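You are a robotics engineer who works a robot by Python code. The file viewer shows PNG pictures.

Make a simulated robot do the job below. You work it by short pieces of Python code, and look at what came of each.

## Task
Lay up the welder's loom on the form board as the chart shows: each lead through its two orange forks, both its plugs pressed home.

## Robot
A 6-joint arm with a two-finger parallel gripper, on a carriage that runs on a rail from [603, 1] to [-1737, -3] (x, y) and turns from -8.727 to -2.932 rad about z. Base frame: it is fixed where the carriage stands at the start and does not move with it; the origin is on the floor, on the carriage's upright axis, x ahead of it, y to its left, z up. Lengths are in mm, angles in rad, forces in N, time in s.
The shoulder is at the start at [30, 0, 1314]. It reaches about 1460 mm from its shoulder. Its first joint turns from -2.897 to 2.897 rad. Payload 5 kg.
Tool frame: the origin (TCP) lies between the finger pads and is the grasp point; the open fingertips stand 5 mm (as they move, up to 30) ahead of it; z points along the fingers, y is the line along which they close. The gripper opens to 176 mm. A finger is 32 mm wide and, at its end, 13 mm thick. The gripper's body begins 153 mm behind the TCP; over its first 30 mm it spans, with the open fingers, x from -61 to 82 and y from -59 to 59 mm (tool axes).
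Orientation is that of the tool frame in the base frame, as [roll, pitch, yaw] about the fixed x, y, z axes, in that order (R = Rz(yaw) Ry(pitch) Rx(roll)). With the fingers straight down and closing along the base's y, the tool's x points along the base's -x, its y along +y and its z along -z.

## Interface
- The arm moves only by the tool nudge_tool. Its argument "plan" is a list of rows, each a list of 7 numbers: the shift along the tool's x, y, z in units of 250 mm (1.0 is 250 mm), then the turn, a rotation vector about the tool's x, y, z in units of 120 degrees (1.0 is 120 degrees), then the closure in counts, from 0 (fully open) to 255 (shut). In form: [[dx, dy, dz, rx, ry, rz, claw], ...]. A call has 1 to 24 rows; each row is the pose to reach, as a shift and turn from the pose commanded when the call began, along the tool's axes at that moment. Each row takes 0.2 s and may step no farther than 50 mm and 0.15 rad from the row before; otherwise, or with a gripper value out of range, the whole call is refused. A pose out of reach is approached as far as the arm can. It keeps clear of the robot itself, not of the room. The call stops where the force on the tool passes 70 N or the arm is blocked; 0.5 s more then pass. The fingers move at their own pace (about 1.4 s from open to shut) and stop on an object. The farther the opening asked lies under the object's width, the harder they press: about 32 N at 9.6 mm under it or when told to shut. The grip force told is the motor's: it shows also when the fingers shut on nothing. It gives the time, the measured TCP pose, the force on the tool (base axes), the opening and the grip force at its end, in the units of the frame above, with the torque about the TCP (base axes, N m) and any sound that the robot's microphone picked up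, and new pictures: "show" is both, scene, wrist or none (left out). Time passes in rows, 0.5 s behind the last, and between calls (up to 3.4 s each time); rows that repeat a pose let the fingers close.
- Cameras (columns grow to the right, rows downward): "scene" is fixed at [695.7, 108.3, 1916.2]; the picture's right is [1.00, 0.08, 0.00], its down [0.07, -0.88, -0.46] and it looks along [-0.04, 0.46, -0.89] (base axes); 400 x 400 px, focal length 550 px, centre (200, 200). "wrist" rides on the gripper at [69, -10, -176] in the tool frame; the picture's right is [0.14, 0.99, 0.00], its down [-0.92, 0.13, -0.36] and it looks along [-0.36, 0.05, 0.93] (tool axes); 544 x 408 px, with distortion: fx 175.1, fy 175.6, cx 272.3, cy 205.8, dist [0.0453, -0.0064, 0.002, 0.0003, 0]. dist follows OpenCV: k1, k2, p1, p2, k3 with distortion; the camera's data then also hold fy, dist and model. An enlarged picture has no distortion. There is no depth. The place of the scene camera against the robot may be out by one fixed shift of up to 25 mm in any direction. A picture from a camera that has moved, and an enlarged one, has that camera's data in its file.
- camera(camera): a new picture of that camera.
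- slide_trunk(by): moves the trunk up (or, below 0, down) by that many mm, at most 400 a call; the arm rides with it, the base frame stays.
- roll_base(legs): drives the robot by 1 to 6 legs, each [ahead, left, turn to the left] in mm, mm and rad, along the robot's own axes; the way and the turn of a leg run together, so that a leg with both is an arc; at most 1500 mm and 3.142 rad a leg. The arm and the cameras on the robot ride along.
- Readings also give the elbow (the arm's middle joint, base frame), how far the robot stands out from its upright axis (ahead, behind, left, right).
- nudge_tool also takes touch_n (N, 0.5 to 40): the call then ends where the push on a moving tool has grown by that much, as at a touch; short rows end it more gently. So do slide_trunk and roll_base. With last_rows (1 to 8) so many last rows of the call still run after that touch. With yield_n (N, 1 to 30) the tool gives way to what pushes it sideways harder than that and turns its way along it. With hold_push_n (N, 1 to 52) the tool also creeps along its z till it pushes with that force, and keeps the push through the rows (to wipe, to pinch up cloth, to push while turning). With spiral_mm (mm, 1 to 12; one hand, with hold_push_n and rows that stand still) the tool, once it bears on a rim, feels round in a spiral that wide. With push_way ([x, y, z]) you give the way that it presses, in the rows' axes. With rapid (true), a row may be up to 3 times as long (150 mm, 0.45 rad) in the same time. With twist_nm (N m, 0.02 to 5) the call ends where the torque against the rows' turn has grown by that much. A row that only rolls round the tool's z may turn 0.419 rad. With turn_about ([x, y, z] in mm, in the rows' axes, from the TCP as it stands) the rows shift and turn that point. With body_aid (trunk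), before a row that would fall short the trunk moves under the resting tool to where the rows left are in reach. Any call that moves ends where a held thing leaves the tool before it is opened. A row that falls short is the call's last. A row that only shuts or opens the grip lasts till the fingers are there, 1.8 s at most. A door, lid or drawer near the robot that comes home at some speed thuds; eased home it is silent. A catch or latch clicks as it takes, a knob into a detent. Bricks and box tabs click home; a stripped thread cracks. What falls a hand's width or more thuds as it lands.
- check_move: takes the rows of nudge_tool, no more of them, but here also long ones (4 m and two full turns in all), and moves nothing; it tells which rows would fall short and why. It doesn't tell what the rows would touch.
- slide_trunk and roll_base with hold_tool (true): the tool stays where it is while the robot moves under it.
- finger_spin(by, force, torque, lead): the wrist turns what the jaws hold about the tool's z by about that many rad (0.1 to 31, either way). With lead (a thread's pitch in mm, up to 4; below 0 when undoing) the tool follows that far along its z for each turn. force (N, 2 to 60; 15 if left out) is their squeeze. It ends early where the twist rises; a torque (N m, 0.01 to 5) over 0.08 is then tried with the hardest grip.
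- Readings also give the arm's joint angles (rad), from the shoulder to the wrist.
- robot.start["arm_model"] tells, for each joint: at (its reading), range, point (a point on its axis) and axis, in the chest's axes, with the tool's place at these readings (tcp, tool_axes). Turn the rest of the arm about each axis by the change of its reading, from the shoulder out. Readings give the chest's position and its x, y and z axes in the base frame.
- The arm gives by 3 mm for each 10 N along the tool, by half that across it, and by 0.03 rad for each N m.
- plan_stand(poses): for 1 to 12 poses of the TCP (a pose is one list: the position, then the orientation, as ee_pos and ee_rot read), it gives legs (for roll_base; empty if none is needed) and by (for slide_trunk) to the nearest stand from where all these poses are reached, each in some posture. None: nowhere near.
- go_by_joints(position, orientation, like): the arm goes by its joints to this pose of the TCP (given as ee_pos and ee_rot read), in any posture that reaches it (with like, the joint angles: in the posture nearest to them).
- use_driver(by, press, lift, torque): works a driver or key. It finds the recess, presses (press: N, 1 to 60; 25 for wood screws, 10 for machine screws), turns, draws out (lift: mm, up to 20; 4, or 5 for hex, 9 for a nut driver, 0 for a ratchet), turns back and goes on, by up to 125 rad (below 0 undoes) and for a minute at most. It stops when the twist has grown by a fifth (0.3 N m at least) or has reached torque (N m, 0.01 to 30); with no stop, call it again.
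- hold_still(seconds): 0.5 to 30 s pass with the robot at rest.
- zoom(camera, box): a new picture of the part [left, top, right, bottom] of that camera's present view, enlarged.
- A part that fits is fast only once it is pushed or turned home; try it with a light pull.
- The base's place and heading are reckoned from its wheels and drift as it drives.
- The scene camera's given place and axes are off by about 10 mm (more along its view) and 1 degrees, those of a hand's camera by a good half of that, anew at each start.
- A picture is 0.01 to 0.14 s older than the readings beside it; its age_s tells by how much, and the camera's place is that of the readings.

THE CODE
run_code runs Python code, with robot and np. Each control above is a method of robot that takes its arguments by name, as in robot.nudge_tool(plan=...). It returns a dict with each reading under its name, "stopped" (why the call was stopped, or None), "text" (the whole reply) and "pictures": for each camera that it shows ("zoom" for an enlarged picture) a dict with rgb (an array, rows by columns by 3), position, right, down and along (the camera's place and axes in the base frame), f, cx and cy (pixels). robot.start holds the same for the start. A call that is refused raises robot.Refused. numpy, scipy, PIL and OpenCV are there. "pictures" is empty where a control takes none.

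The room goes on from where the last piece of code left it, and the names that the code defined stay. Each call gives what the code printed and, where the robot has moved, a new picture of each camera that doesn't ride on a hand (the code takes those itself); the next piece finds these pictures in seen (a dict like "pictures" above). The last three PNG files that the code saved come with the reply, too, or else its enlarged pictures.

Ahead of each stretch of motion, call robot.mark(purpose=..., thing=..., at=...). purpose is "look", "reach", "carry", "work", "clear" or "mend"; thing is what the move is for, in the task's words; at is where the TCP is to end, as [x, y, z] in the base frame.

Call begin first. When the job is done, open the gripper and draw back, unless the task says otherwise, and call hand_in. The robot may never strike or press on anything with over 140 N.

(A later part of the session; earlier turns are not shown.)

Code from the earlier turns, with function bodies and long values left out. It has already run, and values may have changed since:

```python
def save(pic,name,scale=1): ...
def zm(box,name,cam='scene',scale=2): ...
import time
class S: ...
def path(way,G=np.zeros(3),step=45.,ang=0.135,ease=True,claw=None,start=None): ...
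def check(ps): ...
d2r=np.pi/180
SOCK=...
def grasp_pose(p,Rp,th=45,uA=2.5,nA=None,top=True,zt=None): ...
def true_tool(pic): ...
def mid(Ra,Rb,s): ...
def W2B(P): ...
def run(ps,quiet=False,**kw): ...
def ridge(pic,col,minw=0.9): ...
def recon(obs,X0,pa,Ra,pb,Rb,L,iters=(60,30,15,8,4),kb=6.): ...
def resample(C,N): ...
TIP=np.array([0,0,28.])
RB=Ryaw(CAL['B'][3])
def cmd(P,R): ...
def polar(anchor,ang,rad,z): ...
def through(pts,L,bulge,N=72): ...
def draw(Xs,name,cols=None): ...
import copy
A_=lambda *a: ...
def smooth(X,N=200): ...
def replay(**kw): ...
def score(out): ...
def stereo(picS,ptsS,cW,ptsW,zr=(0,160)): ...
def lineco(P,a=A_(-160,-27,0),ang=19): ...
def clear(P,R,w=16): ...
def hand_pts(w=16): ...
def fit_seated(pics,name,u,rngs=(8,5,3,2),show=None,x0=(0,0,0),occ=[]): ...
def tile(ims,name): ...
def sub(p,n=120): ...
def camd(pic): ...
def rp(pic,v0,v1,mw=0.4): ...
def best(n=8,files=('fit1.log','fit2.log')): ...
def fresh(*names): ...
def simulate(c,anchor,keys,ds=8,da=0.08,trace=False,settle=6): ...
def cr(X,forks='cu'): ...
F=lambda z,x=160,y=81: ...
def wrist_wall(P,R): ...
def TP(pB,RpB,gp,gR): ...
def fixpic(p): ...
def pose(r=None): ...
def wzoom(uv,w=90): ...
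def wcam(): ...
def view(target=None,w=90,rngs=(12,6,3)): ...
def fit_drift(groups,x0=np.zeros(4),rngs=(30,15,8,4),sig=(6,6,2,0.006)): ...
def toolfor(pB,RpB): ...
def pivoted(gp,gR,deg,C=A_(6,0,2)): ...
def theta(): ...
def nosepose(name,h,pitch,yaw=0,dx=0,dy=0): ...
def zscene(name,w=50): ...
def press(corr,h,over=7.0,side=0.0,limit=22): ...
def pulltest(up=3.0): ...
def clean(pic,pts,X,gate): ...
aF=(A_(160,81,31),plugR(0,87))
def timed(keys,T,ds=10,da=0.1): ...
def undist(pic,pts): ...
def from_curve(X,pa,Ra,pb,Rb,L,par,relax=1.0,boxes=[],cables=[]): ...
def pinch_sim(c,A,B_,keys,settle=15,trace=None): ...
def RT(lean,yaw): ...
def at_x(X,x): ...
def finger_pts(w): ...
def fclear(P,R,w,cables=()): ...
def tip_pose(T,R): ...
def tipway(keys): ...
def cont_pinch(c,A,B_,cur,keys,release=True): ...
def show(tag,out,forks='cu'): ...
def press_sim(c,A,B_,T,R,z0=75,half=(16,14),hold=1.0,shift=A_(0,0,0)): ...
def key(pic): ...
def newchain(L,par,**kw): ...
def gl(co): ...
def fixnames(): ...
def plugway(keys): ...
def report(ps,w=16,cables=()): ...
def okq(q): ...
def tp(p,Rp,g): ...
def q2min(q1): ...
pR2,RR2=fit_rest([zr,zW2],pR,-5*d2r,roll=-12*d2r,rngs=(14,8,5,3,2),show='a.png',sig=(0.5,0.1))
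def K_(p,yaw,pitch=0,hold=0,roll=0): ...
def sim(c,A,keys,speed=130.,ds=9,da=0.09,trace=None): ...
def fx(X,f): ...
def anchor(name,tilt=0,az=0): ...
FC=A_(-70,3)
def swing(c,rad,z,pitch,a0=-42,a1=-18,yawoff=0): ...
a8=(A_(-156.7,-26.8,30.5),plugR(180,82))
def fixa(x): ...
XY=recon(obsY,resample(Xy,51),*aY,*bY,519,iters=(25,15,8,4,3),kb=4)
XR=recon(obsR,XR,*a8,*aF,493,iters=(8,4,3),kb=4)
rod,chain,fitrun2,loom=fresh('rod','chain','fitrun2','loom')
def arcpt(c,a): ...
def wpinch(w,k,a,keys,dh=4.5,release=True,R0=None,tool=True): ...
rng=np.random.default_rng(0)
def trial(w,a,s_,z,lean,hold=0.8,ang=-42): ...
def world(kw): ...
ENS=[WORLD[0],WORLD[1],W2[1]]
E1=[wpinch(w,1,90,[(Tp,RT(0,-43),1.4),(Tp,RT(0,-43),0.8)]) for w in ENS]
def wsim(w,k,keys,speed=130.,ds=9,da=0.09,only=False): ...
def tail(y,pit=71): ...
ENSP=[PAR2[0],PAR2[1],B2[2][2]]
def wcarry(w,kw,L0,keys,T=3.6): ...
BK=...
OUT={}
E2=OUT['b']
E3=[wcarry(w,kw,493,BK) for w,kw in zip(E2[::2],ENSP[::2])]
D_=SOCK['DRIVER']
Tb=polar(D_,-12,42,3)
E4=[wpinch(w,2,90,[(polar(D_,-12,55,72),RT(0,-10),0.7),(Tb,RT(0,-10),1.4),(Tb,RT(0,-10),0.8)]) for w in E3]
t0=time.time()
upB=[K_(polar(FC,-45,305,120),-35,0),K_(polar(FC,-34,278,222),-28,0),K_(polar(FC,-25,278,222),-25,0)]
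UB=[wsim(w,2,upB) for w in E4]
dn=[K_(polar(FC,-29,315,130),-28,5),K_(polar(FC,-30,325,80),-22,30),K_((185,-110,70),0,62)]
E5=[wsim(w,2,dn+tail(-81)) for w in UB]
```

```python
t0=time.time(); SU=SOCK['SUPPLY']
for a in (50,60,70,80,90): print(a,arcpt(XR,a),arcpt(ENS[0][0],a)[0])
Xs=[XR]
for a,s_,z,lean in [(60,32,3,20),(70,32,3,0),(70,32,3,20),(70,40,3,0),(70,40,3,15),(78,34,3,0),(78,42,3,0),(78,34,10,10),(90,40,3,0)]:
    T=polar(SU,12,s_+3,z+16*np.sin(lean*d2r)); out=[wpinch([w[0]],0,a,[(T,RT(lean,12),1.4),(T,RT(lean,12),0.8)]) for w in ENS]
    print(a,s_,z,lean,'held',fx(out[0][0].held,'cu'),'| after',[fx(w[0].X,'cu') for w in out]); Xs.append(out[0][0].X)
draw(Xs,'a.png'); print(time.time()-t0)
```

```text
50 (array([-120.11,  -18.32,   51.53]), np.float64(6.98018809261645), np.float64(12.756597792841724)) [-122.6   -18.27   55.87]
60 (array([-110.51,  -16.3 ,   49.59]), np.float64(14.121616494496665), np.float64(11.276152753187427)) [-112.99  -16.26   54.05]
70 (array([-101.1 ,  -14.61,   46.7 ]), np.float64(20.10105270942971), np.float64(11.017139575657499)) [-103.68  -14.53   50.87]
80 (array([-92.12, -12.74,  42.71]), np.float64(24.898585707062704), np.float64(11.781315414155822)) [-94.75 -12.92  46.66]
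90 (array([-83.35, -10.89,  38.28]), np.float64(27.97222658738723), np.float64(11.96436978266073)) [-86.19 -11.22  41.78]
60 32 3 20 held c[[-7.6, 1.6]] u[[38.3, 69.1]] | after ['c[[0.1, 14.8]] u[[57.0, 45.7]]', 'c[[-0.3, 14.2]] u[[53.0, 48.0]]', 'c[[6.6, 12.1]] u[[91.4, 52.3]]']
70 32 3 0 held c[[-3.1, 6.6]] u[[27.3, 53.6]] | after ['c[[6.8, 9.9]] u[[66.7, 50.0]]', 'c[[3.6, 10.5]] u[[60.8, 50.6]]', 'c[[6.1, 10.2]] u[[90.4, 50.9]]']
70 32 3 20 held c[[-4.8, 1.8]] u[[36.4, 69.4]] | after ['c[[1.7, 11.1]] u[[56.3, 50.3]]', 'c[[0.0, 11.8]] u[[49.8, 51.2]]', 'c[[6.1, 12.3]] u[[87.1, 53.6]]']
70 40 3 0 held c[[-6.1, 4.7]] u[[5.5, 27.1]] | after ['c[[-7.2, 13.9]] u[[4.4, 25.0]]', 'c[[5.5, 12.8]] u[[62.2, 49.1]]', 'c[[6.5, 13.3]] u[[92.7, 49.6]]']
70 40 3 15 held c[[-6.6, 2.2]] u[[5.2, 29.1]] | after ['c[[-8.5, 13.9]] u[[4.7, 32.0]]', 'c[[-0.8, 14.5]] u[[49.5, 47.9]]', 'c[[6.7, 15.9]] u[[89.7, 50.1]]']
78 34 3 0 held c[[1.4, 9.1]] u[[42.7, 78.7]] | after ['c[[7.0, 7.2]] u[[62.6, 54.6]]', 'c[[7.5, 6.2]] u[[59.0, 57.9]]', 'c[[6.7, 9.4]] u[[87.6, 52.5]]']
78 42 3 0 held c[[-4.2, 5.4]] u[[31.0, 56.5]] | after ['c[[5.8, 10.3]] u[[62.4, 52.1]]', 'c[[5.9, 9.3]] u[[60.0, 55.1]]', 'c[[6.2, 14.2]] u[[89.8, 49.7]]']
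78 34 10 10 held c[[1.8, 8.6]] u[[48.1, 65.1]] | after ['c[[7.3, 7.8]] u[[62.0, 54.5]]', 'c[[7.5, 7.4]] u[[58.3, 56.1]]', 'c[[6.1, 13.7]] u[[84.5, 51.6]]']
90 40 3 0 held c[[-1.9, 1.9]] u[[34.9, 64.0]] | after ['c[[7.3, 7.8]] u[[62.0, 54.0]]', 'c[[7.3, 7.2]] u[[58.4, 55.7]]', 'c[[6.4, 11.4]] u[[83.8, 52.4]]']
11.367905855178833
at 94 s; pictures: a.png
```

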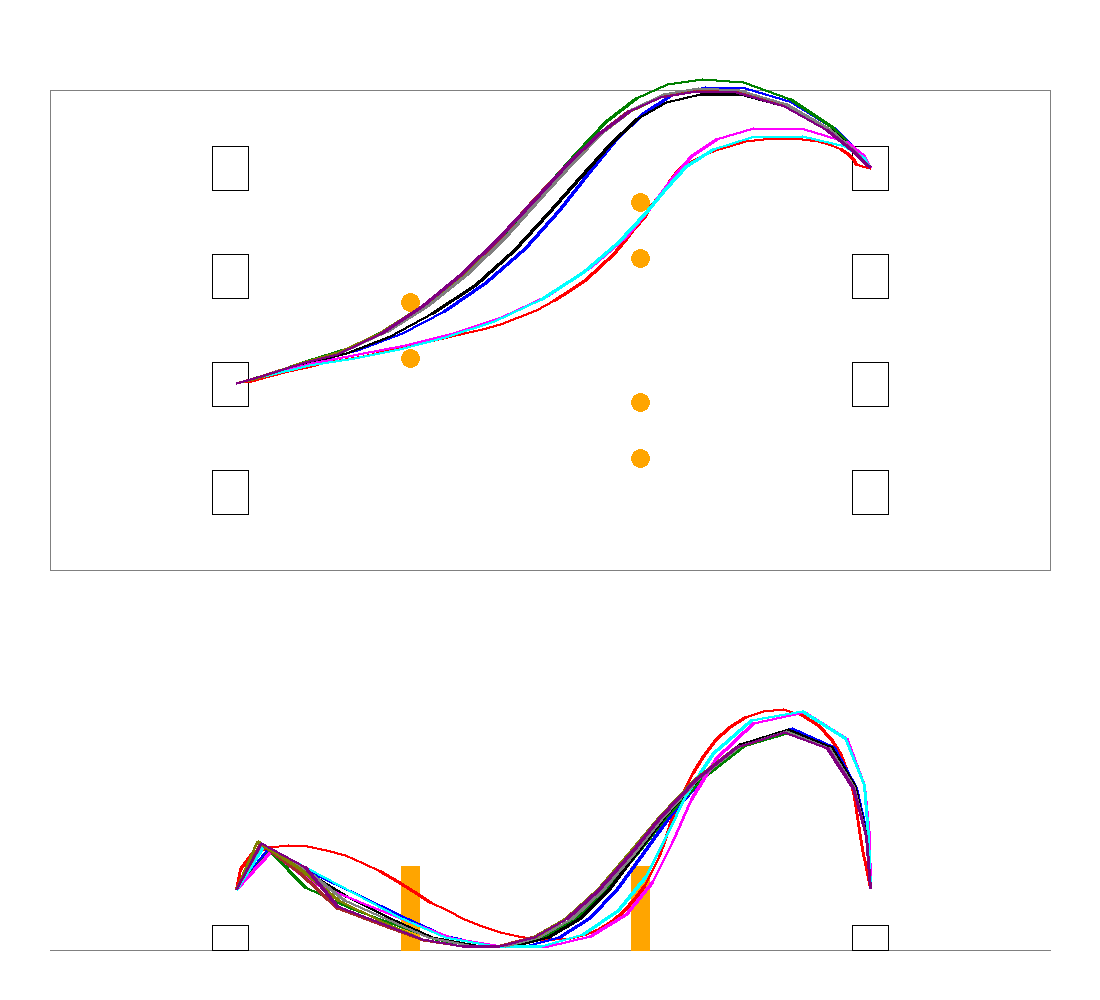

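```python
for a in range(230,400,15): print(a,*[np.round(v) for v in arcpt(XR,a)],arcpt(ENS[0][0],a)[0].round())
def shove(w,k=0,x=-58,z=9):
    "hold the lead down near the centre fork, as the other leads will"
    w=copy.deepcopy(w); c=w[k]; i=int(np.argmin(abs(c.Pprev[:len(c.Pprev)//2,0]-x))); z0=c.Pprev[i,2]
    for zz in list(np.linspace(z0,min(z,z0),5))+[min(z,z0)]*3: c.pins=[(i,A_(0,0,zz),np.diag([0,0,1.]))]; loom.step(w,0.4)
    return w
RES=[]; t0=time.time()
while time.time()-t0<240:
    a=rng.uniform(265,345); x=rng.uniform(70,118); y=rng.uniform(48,80); z=3 if rng.random()<.6 else rng.uniform(3,25); lean=rng.uniform(-35,20); yaw=rng.uniform(0,30)
    T=A_(x,y,z+16*abs(np.sin(lean*d2r))); w=wpinch([ENS[2][0]] if len(RES)%2 else [ENS[1][0]],0,a,[(T,RT(lean,yaw),1.6),(T,RT(lean,yaw),0.8)]); w2=shove(w)
    k=cr(w[0].X); k2=cr(w2[0].X); bad=sum(max(0,abs(q[f][0][0])-9.5)*3 for q in(k,k2) for f in 'cu')
    RES.append((k2['u'][0][1]+bad+max(0,k['c'][0][1]-33),len(RES)%2,a,x,y,z,lean,yaw,*k['c'][0],*k['u'][0],*k2['u'][0],w[0]))
RES.sort(key=lambda r:r[0]); print(len(RES))
for r_ in RES[:30]: print(np.round(r_[:-1],0))
draw([XR]+[r_[-1].X for r_ in RES[:5]]+[RES[0][-1].held],'a.png')
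```

```text
230 [34. 40. 16.] -29.0 48.0 [30. 40.  9.]
245 [42. 50. 25.] -38.0 51.0 [39. 49. 17.]
260 [49. 59. 35.] -46.0 54.0 [47. 57. 27.]
275 [54. 66. 46.] -55.0 53.0 [54. 65. 38.]
290 [59. 72. 59.] -59.0 53.0 [59. 72. 50.]
305 [64. 79. 72.] -58.0 48.0 [65. 79. 62.]
320 [70. 84. 85.] -59.0 32.0 [71. 84. 75.]
335 [77. 87. 97.] -52.0 23.0 [78. 89. 87.]
350 [ 86.  91. 108.] -41.0 18.0 [86. 93. 99.]
365 [ 98.  94. 116.] -23.0 10.0 [ 97.  96. 109.]
380 [113.  96. 120.] -1.0 2.0 [111.  97. 115.]
395 [127.  95. 117.] 26.0 -6.0 [125.  96. 116.]
303
[  2.   0. 280. 117.  67.   3.   7.  11.  -0.  28.   6.   2.   6.   2.]
[  4.   0. 282. 108.  78.  11.   8.  16.  -2.  27.   7.   4.   7.   4.]
[  4.   0. 266. 111.  55.   3.  14.   6.  -2.  26.   6.   4.   6.   4.]
[  4.   0. 280. 109.  76.   8.  -6.  13.  -3.  27.   7.   4.   7.   4.]
[  4.   0. 272. 117.  54.   3.   9.   4.  -4.  26.   6.   4.   6.   4.]
[  5.   0. 272.  97.  75.   3.   4.   6.  -3.  26.   7.   5.   7.   5.]
[  6.   0. 281. 108.  67.   3. -18.   0.  -8.  27.  -4.   5.  -4.   6.]
[  7.   0. 271. 112.  73.   3.   1.  20.  -4.  25.   6.   6.   7.   7.]
[  7.   0. 280. 107.  61.  17.  13.  28.  -8.  28.   5.   6.   5.   7.]
[  8.   0. 277. 113.  56.   3. -18.   8.  -2.  26.   7.   6.   7.   8.]
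[  8.   0. 269. 117.  80.   3. -32.  13.  -2.  25.   6.   6.   6.   8.]
[  8.   1. 278. 105.  65.   3.  -2.   5.   2.  33.   6.   5.   6.   8.]
[  9.   1. 277. 110.  57.   3.   5.  29.  -6.  30.   5.   8.   5.   9.]
[  9.   1. 304. 114.  76.   3.   5.  26.   3.  36.   6.   4.   6.   6.]
[  9.   0. 272.  96.  53.  15.  18.   0.  -7.  36.  -7.   3.  -6.   6.]
[ 10.   0. 272. 105.  52.  14.   0.   0.  -4.  26.   4.   7.   4.  10.]
[ 10.   0. 298. 114.  67.   3.   7.  29.  -6.  38.   5.   3.   5.   5.]
[ 10.   1. 271. 110.  80.   3.   4.  24.  -0.  24.   5.   8.   5.  10.]
[ 10.   0. 291.  99.  65.  21.   6.   9.   0.  38.   8.   3.   8.   5.]
[ 10.   0. 292. 115.  67.   5. -33.  25.  -8.  31.  -0.   6.   1.  10.]
[ 10.   0. 274. 102.  74.  12. -23.   5.  -2.  26.   7.   7.   6.  10.]
[ 11.   0. 298. 106.  64.   3.  14.  26.  -8.  39.   5.   4.   5.   5.]
[ 11.   0. 269.  91.  66.  22.   9.  28.  -2.  32.   6.   6.   6.  11.]
[ 11.   0. 292.  89.  69.   3.  15.  24.  -7.  39.   4.   3.   4.   5.]
[ 11.   1. 270. 101.  76.  14. -13.   1.   3.  26.   6.  10.   6.  11.]
[ 11.   0. 278. 108.  54.   3. -28.  23.  -5.  28.   6.   8.   6.  11.]
[ 12.   0. 281. 109.  56.   3. -26.   7.  -4.  28.   6.   8.   6.  12.]
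[ 12.   0. 302. 104.  67.   3.  20.  24.  -8.  41.   5.   2.   5.   4.]
[ 12.   0. 292.  82.  79.   5.   7.   1.  -8.  41.   5.   3.   5.   4.]
[ 12.   1. 284. 115.  65.  14. -26.   2.   4.  30.   7.   7.   6.  12.]
at 94 s; pictures: a.png
```

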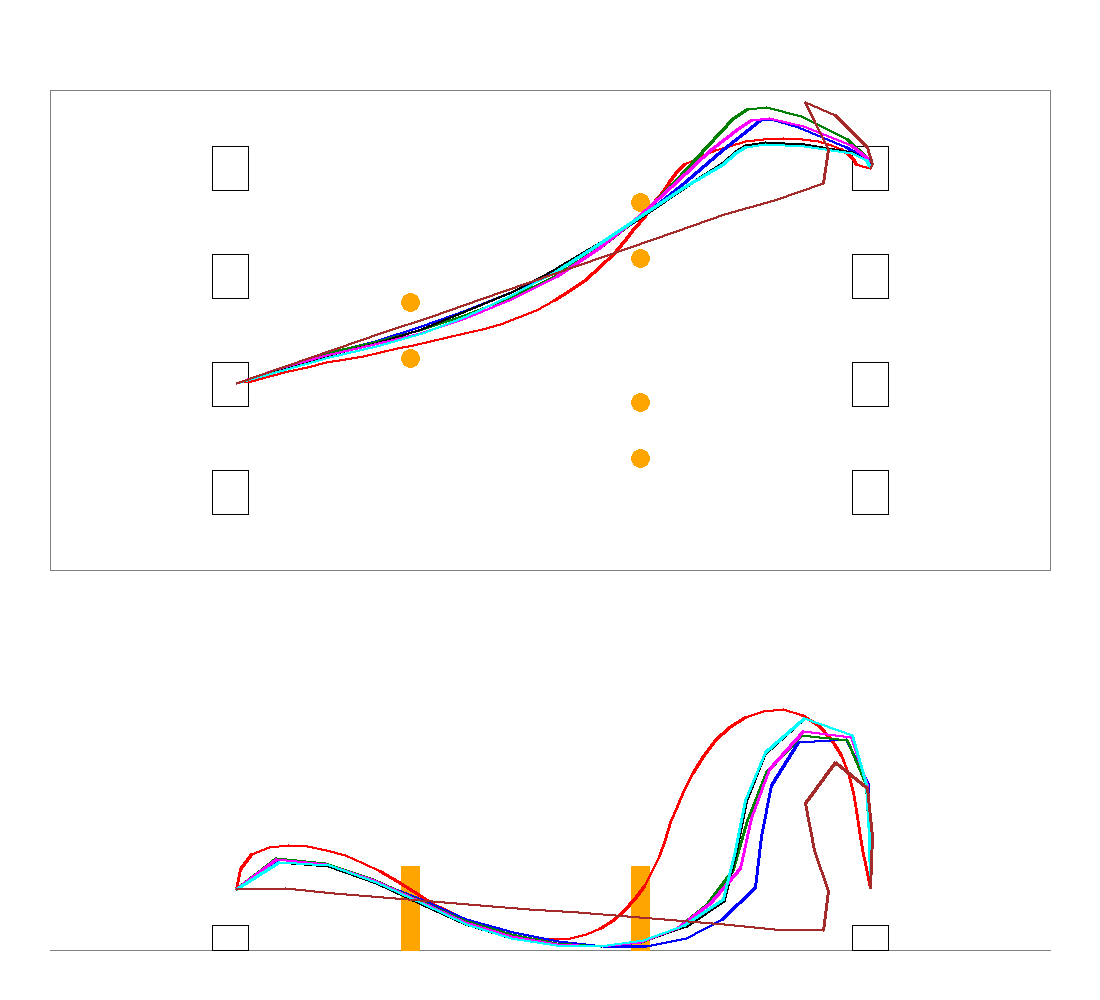

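```python
fixnames()
S.off=(A_(1.3,0.2,1.0),np.eye(3))
pA,slA,hdA=arcpt(XY,86); RA=RT(3,-41); TA0=pA+5.5*RA[:,2]; print(pA,slA,hdA,TA0)
Pseat=S.seat+[0,0,0.5]; R0_=S.R.copy(); Ttip=W2B(Pseat+S.off[0]+R0_@TIP); R0b=RB.T@R0_
way=tipway([(Ttip-22*R0b[:,2]+[0,0,6],R0b),(A_(-180,79,72),mid(R0b,RA,0.35)),(A_(-148,68,101),mid(R0b,RA,0.8)),(TA0+[-3,3,22],RA),(TA0,RA)])
ps0=[(Pseat,R0_,255),(Pseat,R0_,213),(Pseat,R0_,213)]
ps=path(way,G=TIP,step=30,ang=0.125,start=(Pseat,R0_)); ps=[(p_,r_,213 if i<len(ps)-3 else 222) for i,(p_,r_,c_) in enumerate(ps)]
report(ps,26,[XY,XR])
```

```text
[-110.41   47.05   77.97] 1.67713542521068 -39.17632397074862 [-110.63   47.24   72.48]
[-178.   81.   29.] 213 {'chart': 36, 'wall': 526, 'posts': 104, 'board': 17, 'table': 29} {'cab0': 12.7, 'cab1': 80.6} [-0.62  1.69 -1.03  0.97  2.38]
[-184.   81.   47.] 213 {'chart': 44, 'wall': 530, 'posts': 111, 'board': 36, 'table': 48} {'cab0': 20.0, 'cab1': 82.5} [-0.61  1.67 -0.94  0.97  2.34]
[-183.   80.   58.] 213 {'chart': 50, 'wall': 527, 'posts': 112, 'board': 48, 'table': 60} {'cab0': 22.7, 'cab1': 82.8} [-0.58  1.65 -0.83  0.95  2.29]
[-181.   80.   67.] 213 {'chart': 55, 'wall': 524, 'posts': 113, 'board': 58, 'table': 70} {'cab0': 25.0, 'cab1': 83.3} [-0.55  1.63 -0.71  0.93  2.24]
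[-179.   79.   75.] 213 {'chart': 60, 'wall': 520, 'posts': 113, 'board': 67, 'table': 79} {'cab0': 27.4, 'cab1': 84.0} [-0.51  1.61 -0.6   0.92  2.19]
[-174.   77.   85.] 213 {'chart': 66, 'wall': 512, 'posts': 112, 'board': 78, 'table': 90} {'cab0': 29.2, 'cab1': 84.4} [-0.47  1.59 -0.48  0.91  2.14]
[-166.   75.   93.] 213 {'chart': 72, 'wall': 485, 'posts': 109, 'board': 88, 'table': 100} {'cab0': 29.6, 'cab1': 83.9} [-0.42  1.58 -0.37  0.9   2.09]
[-157.   71.   99.] 213 {'chart': 79, 'wall': 458, 'posts': 104, 'board': 96, 'table': 108} {'cab0': 29.8, 'cab1': 82.1} [-0.37  1.57 -0.25  0.89  2.04]
[-145.   67.  101.] 213 {'chart': 84, 'wall': 429, 'posts': 95, 'board': 99, 'table': 111} {'cab0': 26.7, 'cab1': 76.8} [-0.32  1.57 -0.13  0.88  1.99]
[-123.   56.   98.] 222 {'chart': 93, 'wall': 393, 'posts': 76, 'board': 98, 'table': 110} {'cab0': 21.8, 'cab1': 64.0} [-0.25  1.58 -0.01  0.86  1.92]
[-111.   48.   85.] 222 {'chart': 94, 'wall': 370, 'posts': 56, 'board': 84, 'table': 96} {'cab0': 12.4, 'cab1': 48.7} [-0.21  1.6   0.07  0.84  1.87]
[-111.   47.   72.] 222 {'chart': 89, 'wall': 370, 'posts': 46, 'board': 72, 'table': 84} {'cab0': 10.5, 'cab1': 39.9} [-0.21  1.61  0.07  0.82  1.87]
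every row is in reach
at 94 s; pictures: scene
```

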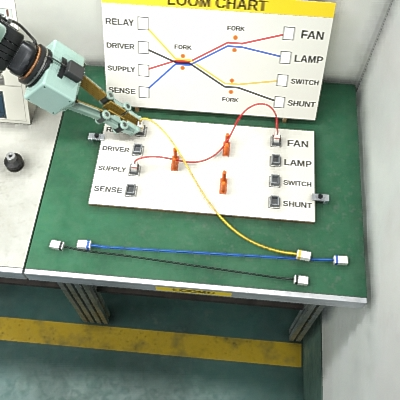

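```python
robot.mark(purpose='clear',thing='yellow plug in RELAY',at=[float(v) for v in ps[1][0]])
r=run(ps0[:2]+[ps0[2]],quiet=True)
robot.mark(purpose='reach',thing='yellow lead at the top of its bend',at=[float(v) for v in ps[-1][0]])
r=run(ps)
wp,zc,zs=view(); Pt,Rt=true_tool(wp); save(wp,'w.png',2); save(wzoom((272,215),130),'a.png',2); s1=zm([110,80,330,300],'b.png',scale=2.5)
```

```text
t 97.8 pos [552.5, 809.7, 931.6] rot [3.141, -0.053, 2.43] F [-0.7, 0.2, 0.6] M [0.01, 0.02, 0.02] w 22.8 gf 0.1 q [-0.202, 0.693, 0.0, 1.613, 0.068, 0.817, 1.862] | stopped: None
    {"joints allow a turn about the tool's z of": [1.047, -4.887]}
   off cmd [ 1.74  0.15 -1.25] [0.05 0.01 0.15]
view: n 729 med 0.27 inl 0.88 dv [ 1.21 -1.53  0.39 -5.3  -7.72 -0.88]
true-cmd [ 2.68  0.7  -0.18] [-6.51 -1.55 -1.19] true-read [0.94 0.55 1.07]
at 98 s; pictures: scene, w.png, a.png, b.png
```

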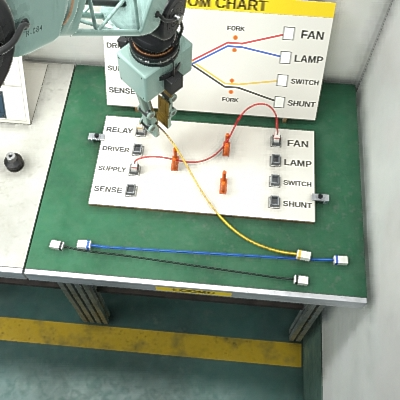

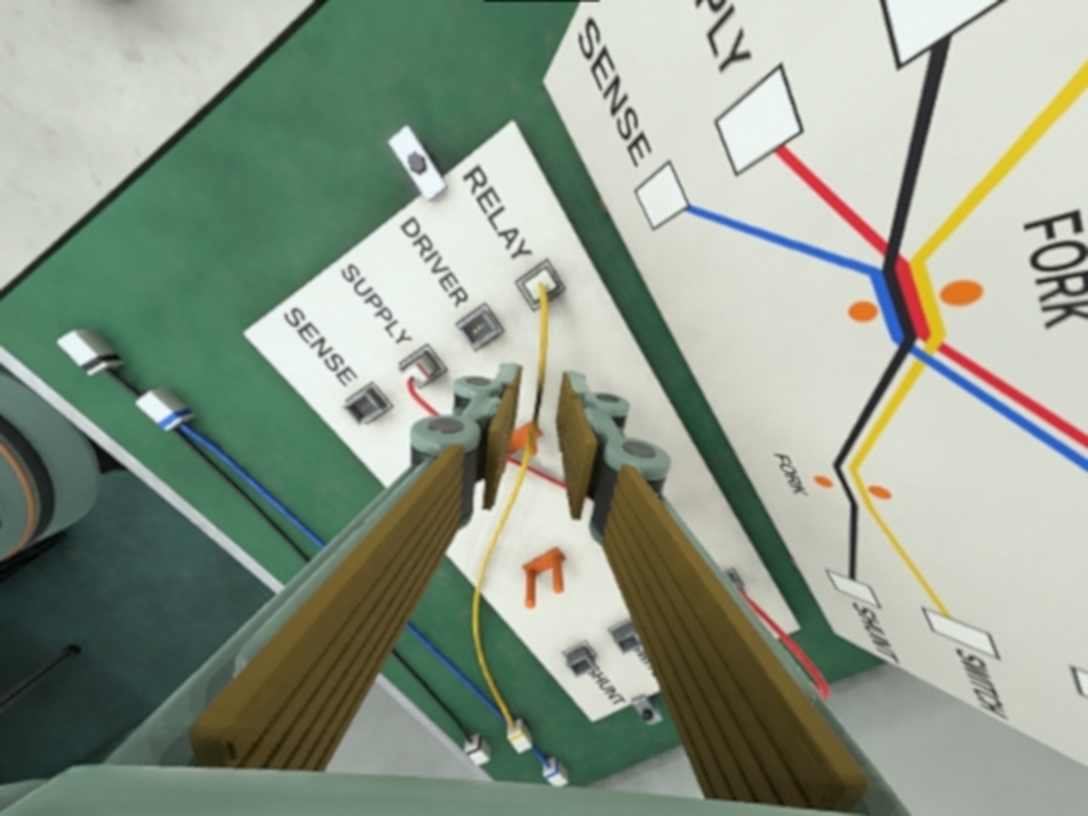

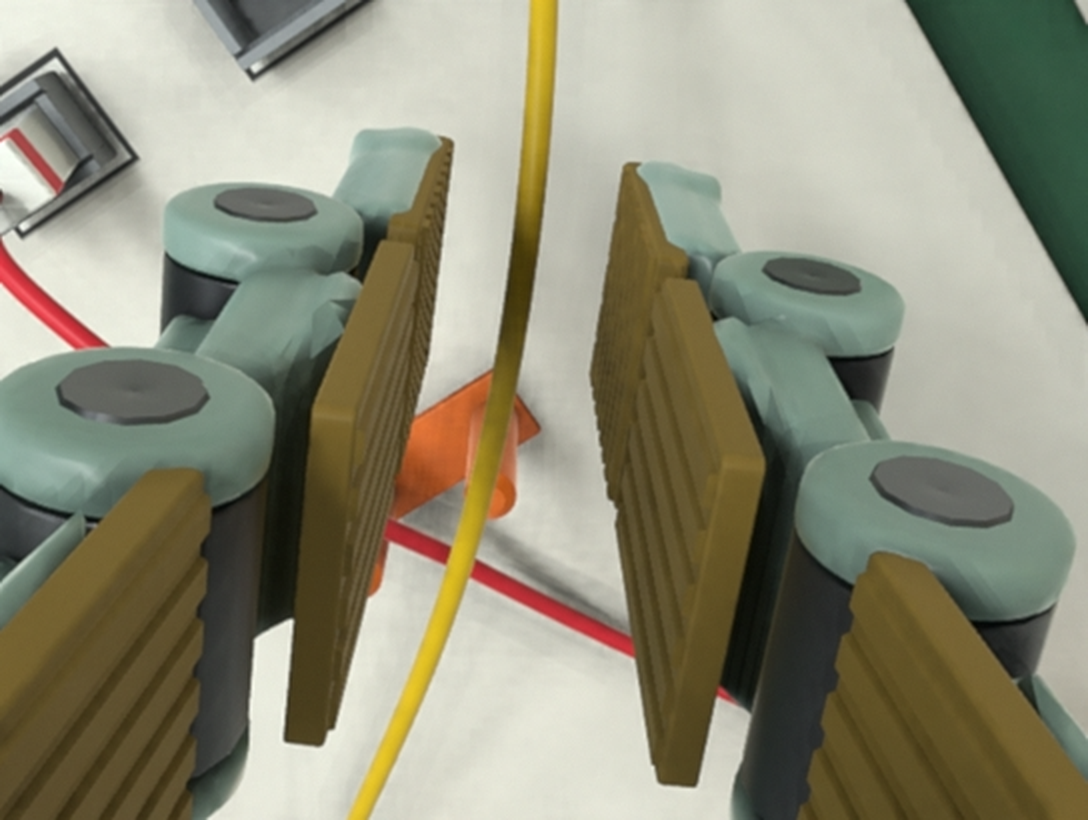

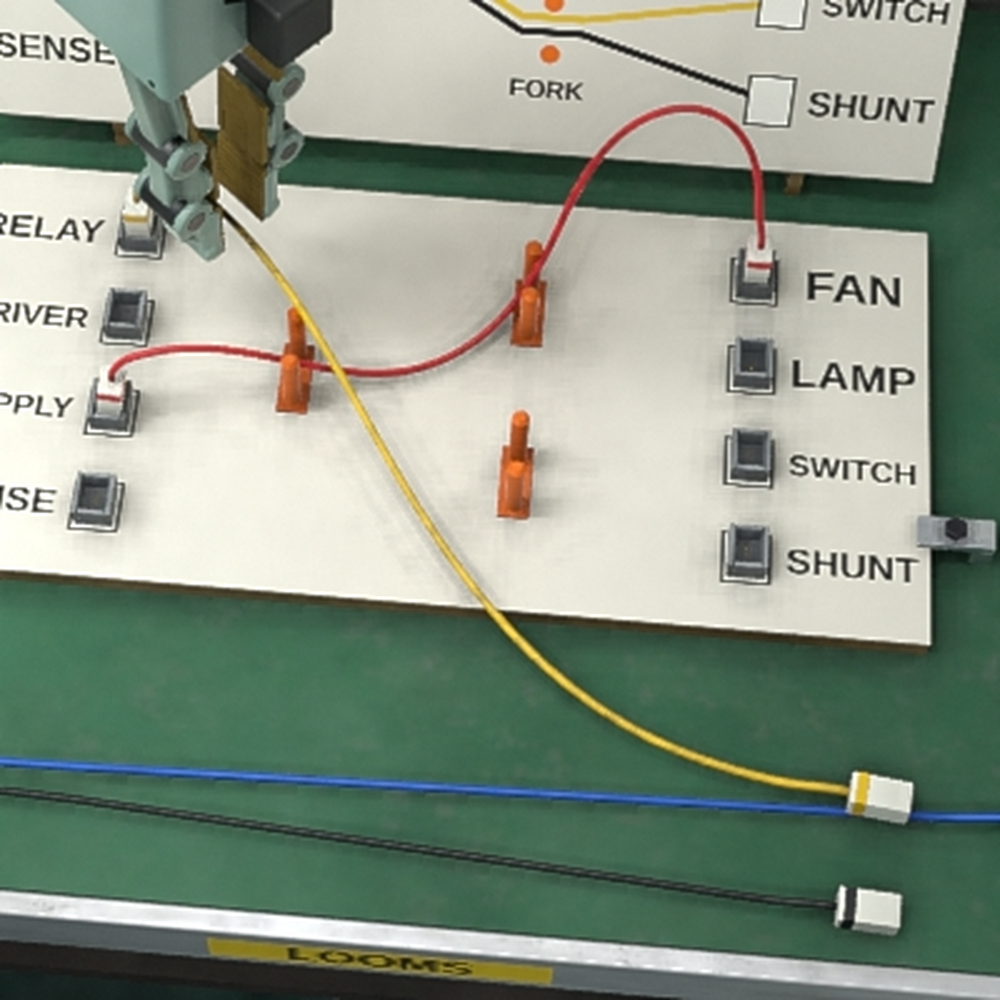

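```python
S.off=(A_(2.0,0.6,0.5),np.eye(3)); RE=SOCK['RELAY']
kY=[(polar(RE,-43,57,55),RT(2,-43)),(polar(RE,-43.5,47,28),RT(1,-43)),(polar(RE,-43.5,42,3),RT(0,-43))]
ps=path(tipway(kY),G=TIP,step=13,claw=None); ps=[(p_,r_,255) for p_,r_,c_ in ps]
assert check(ps).startswith('every'); print(len(ps),clear(*ps[-1][:2],4))
robot.mark(purpose='work',thing='press the yellow lead down into the centre fork',at=[float(v) for v in ps[-1][0]])
r=run([(S.P,S.R,255)]*2+ps)
wp,zc,zs=view(); Pt,Rt=true_tool(wp); print(W2B(Pt+Rt@TIP)); save(wp,'w.png',2); save(wzoom((272,225),150),'a.png',2); s2=zm([110,80,330,300],'b.png',scale=2.5)
```

```text
7 {'chart': 67, 'wall': 402, 'posts': 46, 'board': 2, 'table': 14}
t 100.4 pos [531.4, 813.0, 864.2] rot [3.142, -0.003, 2.395] F [0.4, -1.0, 0.1] M [0.04, 0.01, -0.05] w 2.8 gf 31.6 q [-0.246, 0.764, 0.0, 1.637, 0.005, 0.738, 1.984] | stopped: None
    {"joints allow a turn about the tool's z of": [0.873, -4.887]}
   off cmd [ 1.37 -1.93  0.29] [0.1  0.14 0.15]
view: n 567 med 0.13 inl 0.82 dv [ 0.92 -1.02  0.06 -3.28 -3.31  0.48]
true-cmd [ 2.31 -1.53  0.85] [2.44 0.69 0.78] true-read [0.95 0.41 0.56]
[-129.25   50.03    3.35]
at 100 s; pictures: scene, w.png, a.png, b.png
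```

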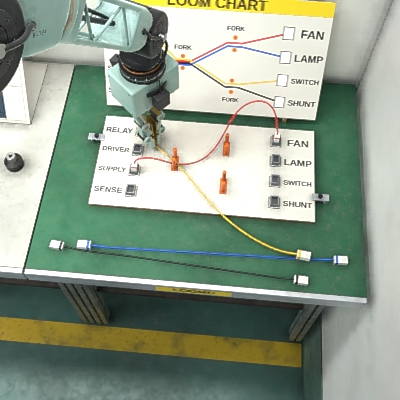

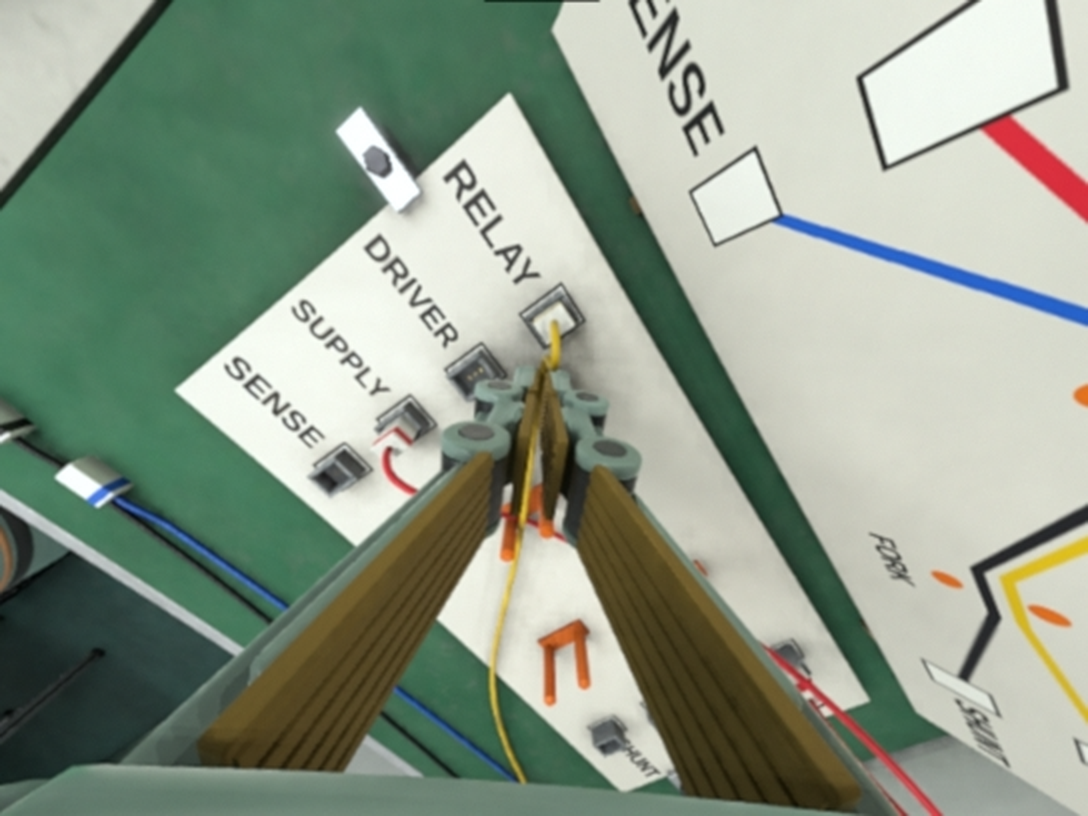

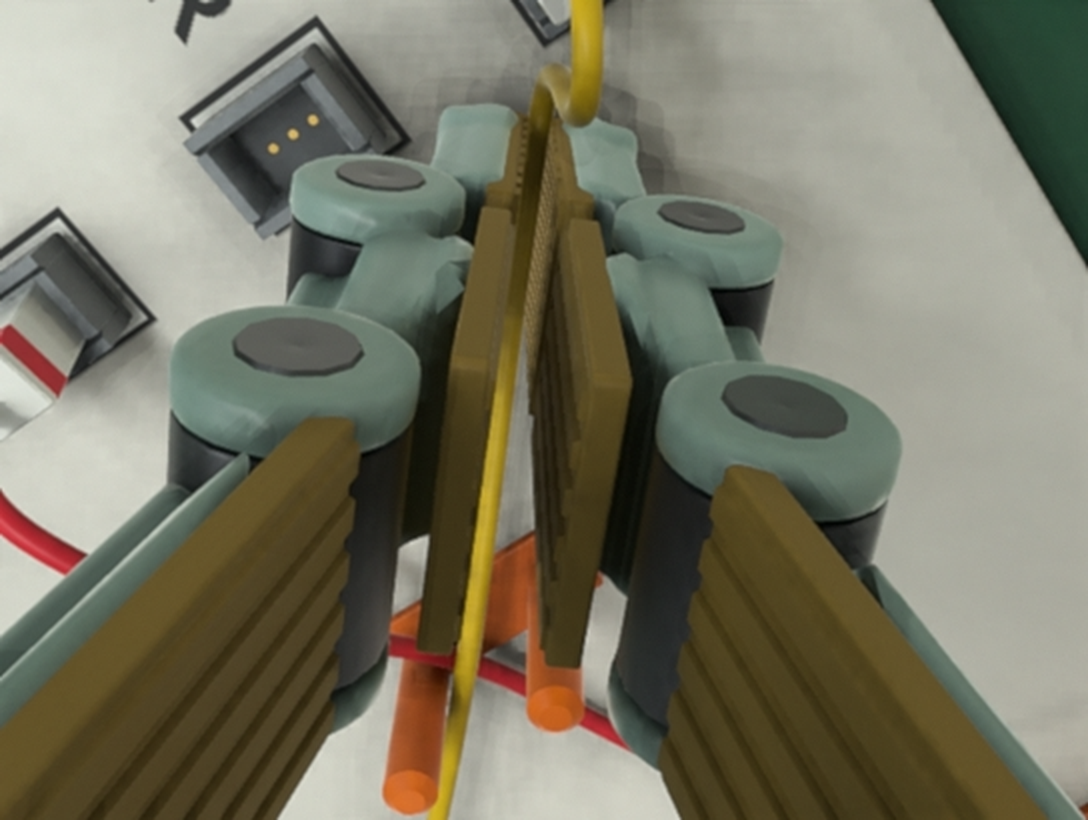

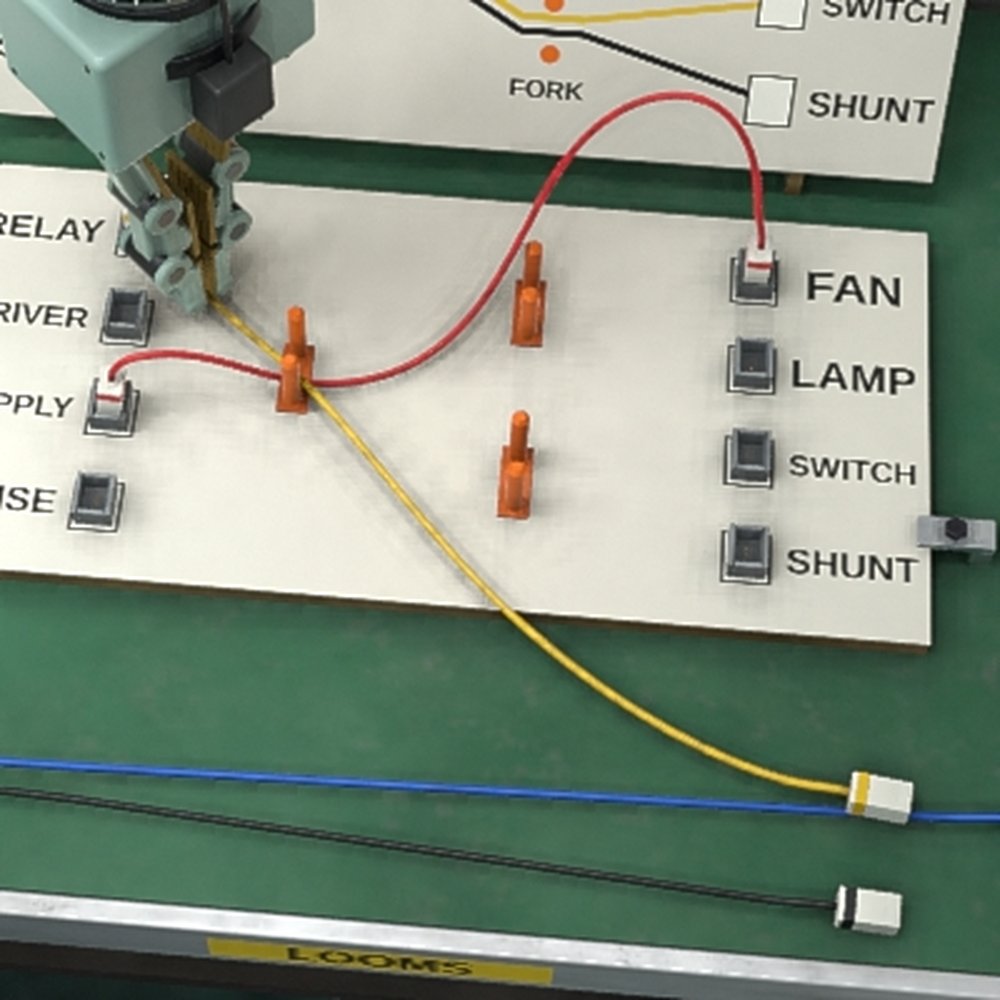

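```python
fixnames()
zRa=wzoom((390,345),150); zRb=wzoom((272,260),90)
XRp=recon([(s2,clean(s2,ridge(s2,'red',0.5),E1[2][0].X,40)),(zRa,ridge(zRa,'red',1.0)),(zRb,ridge(zRb,'red',1.5))],resample(smooth(E1[2][0].X),51),*a8,*aF,493,iters=(30,15,8,4,3),kb=4); print(cr(XRp))
S.off=(A_(1.5,-0.5,0.8),np.eye(3))
Pg,Rg=cmd(*grasp_pose(pR2,RR2,55,3,7.5,False,zt=27.7)); pre=Pg-35*Rg[:,2]+[0,0,20]
T,R=A_(-129.3,50.2,3.3),RT(0,-43)
way=tipway([(T+[2,-2,30],R),(T+[14,-13,72],R),(A_(-50,-40,92),mid(R,RB.T@Rg,0.3)),(A_(90,-150,75),mid(R,RB.T@Rg,0.8))])+[(pre+Rg@TIP,Rg)]
ps=path(way,G=TIP,step=42); ps=[(p_,r_,c_) for (p_,r_,_),c_ in zip(ps,[235,235,228,220]+[213]*20)]
report(ps,20,[E1[0][1].X,XRp]); draw([XRp,XR],'a.png')
```

```text
{'c': [(-7.9, 12.2)], 'u': [(27.4, 58.1)]}
[-128.   49.   25.] 235 {'chart': 70, 'wall': 399, 'posts': 46, 'board': 25, 'table': 37} {'cab0': -1.4, 'cab1': 33.2} [-0.25  1.63  0.    0.77  1.99]
[-121.   43.   63.] 235 {'chart': 91, 'wall': 391, 'posts': 44, 'board': 63, 'table': 75} {'cab0': 11.5, 'cab1': 37.3} [-0.24  1.62  0.    0.82  1.98]
[-103.   23.   82.] 228 {'chart': 116, 'wall': 383, 'posts': 44, 'board': 81, 'table': 93} {'cab0': 40.4, 'cab1': 44.0} [-0.24  1.63 -0.08  0.85  1.99]
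[-78.  -8.  89.] 220 {'chart': 147, 'wall': 373, 'posts': 47, 'board': 87, 'table': 99} {'cab0': 55.8, 'cab1': 47.0} [-0.24  1.68 -0.21  0.84  2.  ]
[-50. -40.  92.] 213 {'chart': 175, 'wall': 362, 'posts': 48, 'board': 88, 'table': 100} {'cab0': 68.5, 'cab1': 69.1} [-0.23  1.74 -0.35  0.82  2.02]
[-20. -68.  91.] 213 {'chart': 199, 'wall': 351, 'posts': 69, 'board': 85, 'table': 97} {'cab0': 76.2, 'cab1': 91.9} [-0.23  1.79 -0.5   0.8   2.06]
[ 11. -96.  87.] 213 {'chart': 220, 'wall': 328, 'posts': 55, 'board': 80, 'table': 92} {'cab0': 76.2, 'cab1': 108.7} [-0.22  1.86 -0.67  0.77  2.11]
[  44. -121.   82.] 213 {'chart': 239, 'wall': 298, 'posts': 46, 'board': 74, 'table': 86} {'cab0': 70.7, 'cab1': 131.9} [-0.21  1.92 -0.85  0.75  2.19]
[  78. -143.   77.] 213 {'chart': 256, 'wall': 266, 'posts': 64, 'board': 68, 'table': 79} {'cab0': 66.3, 'cab1': 143.8} [-0.19  1.98 -1.06  0.75  2.28]
[ 113. -162.   71.] 213 {'chart': 268, 'wall': 231, 'posts': 77, 'board': 66, 'table': 72} {'cab0': 61.1, 'cab1': 145.3} [-0.16  2.01 -1.22  0.74  2.36]
[ 150. -178.   63.] 213 {'chart': 277, 'wall': 196, 'posts': 99, 'board': 64, 'table': 63} {'cab0': 51.3, 'cab1': 157.0} [-0.12  2.04 -1.37  0.74  2.43]
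[ 187. -191.   54.] 213 {'chart': 283, 'wall': 159, 'posts': 108, 'board': 64, 'table': 53} {'cab0': 40.7, 'cab1': 173.0} [-0.07  2.06 -1.52  0.75  2.49]
[ 204. -196.   49.] 213 {'chart': 286, 'wall': 143, 'posts': 102, 'board': 65, 'table': 49} {'cab0': 36.7, 'cab1': 179.4} [-0.05  2.06 -1.58  0.76  2.52]
every row is in reach
at 100 s; pictures: scene, a.png
```

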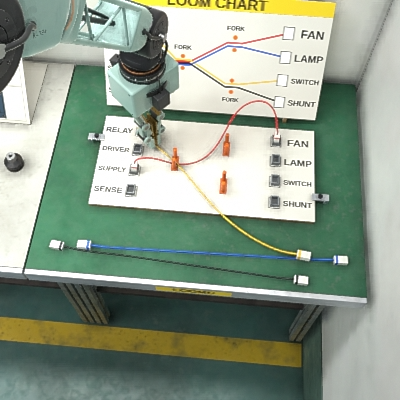

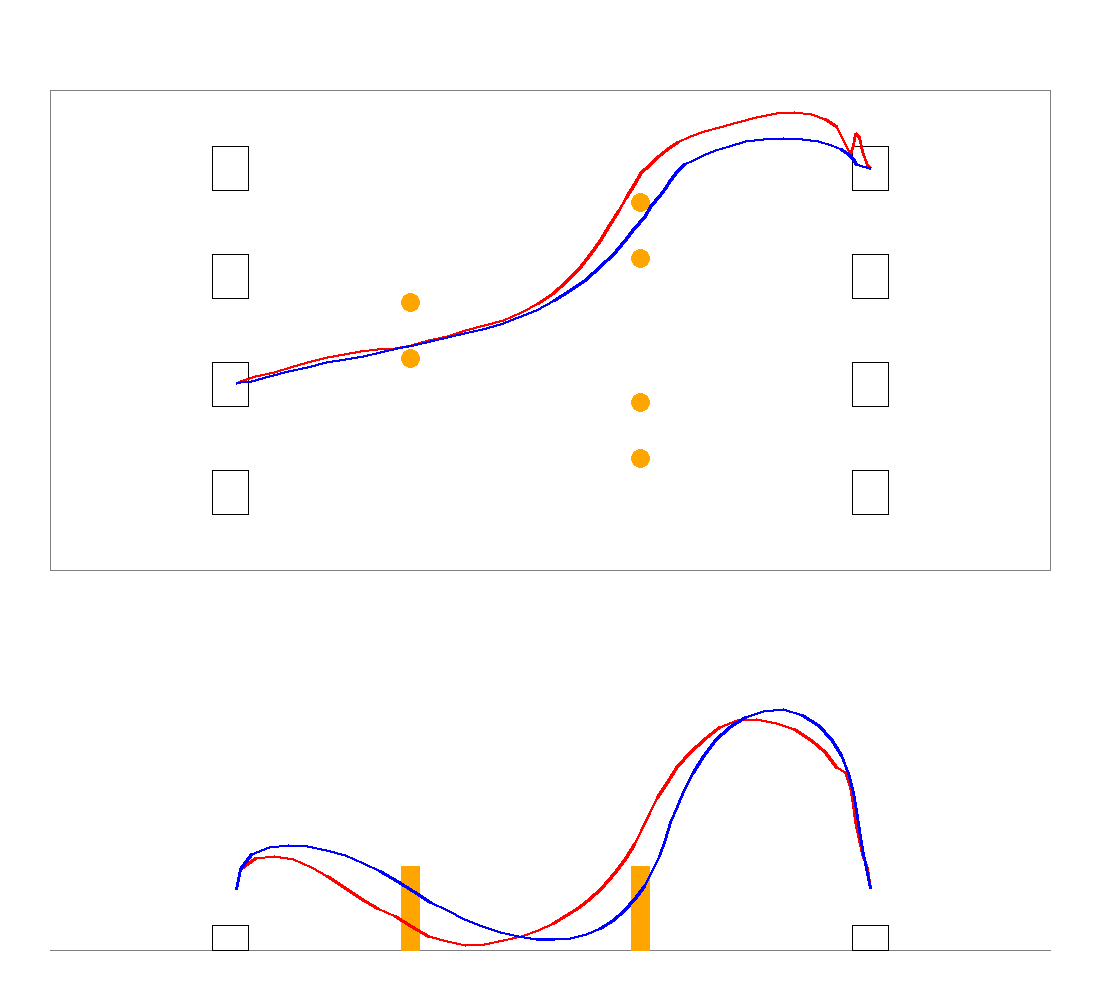

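```python
robot.mark(purpose='clear',thing='yellow lead',at=[float(v) for v in ps[1][0]])
r=run([(S.P,S.R,235)]+ps[:2],quiet=True)
robot.mark(purpose='reach',thing='right plug of the yellow lead',at=[float(v) for v in Pg])
r=run(ps[2:])
wp,zc,zs=view(pR2); Pt,Rt=true_tool(wp); save(wp,'w.png',2); save(zc,'a.png',2); s3=zm([110,80,330,300],'b.png',scale=2.5)
```

```text
t 104.5 pos [845.3, 569.5, 901.2] rot [-3.036, 0.826, -3.138] F [0.0, 0.2, 0.4] M [-0.03, 0.04, -0.03] w 28.9 gf 0.1 q [-0.047, 0.698, 0.0, 2.059, -1.585, 0.75, 2.515] | stopped: None
    {"joints allow a turn about the tool's z of": [0.349, -5.411]}
   off cmd [ 1.95 -2.09  0.6 ] [ 0.15  0.26 -0.04]
view: n 73 med 0.12 inl 0.95 dv [-0.14  1.43 -0.77 -0.5  -1.68  5.2 ]
true-cmd [ 0.4  -1.62 -0.7 ] [ 9.49  4.58 -1.23] true-read [-1.55  0.47 -1.3 ]
at 104 s; pictures: scene, w.png, a.png, b.png
```

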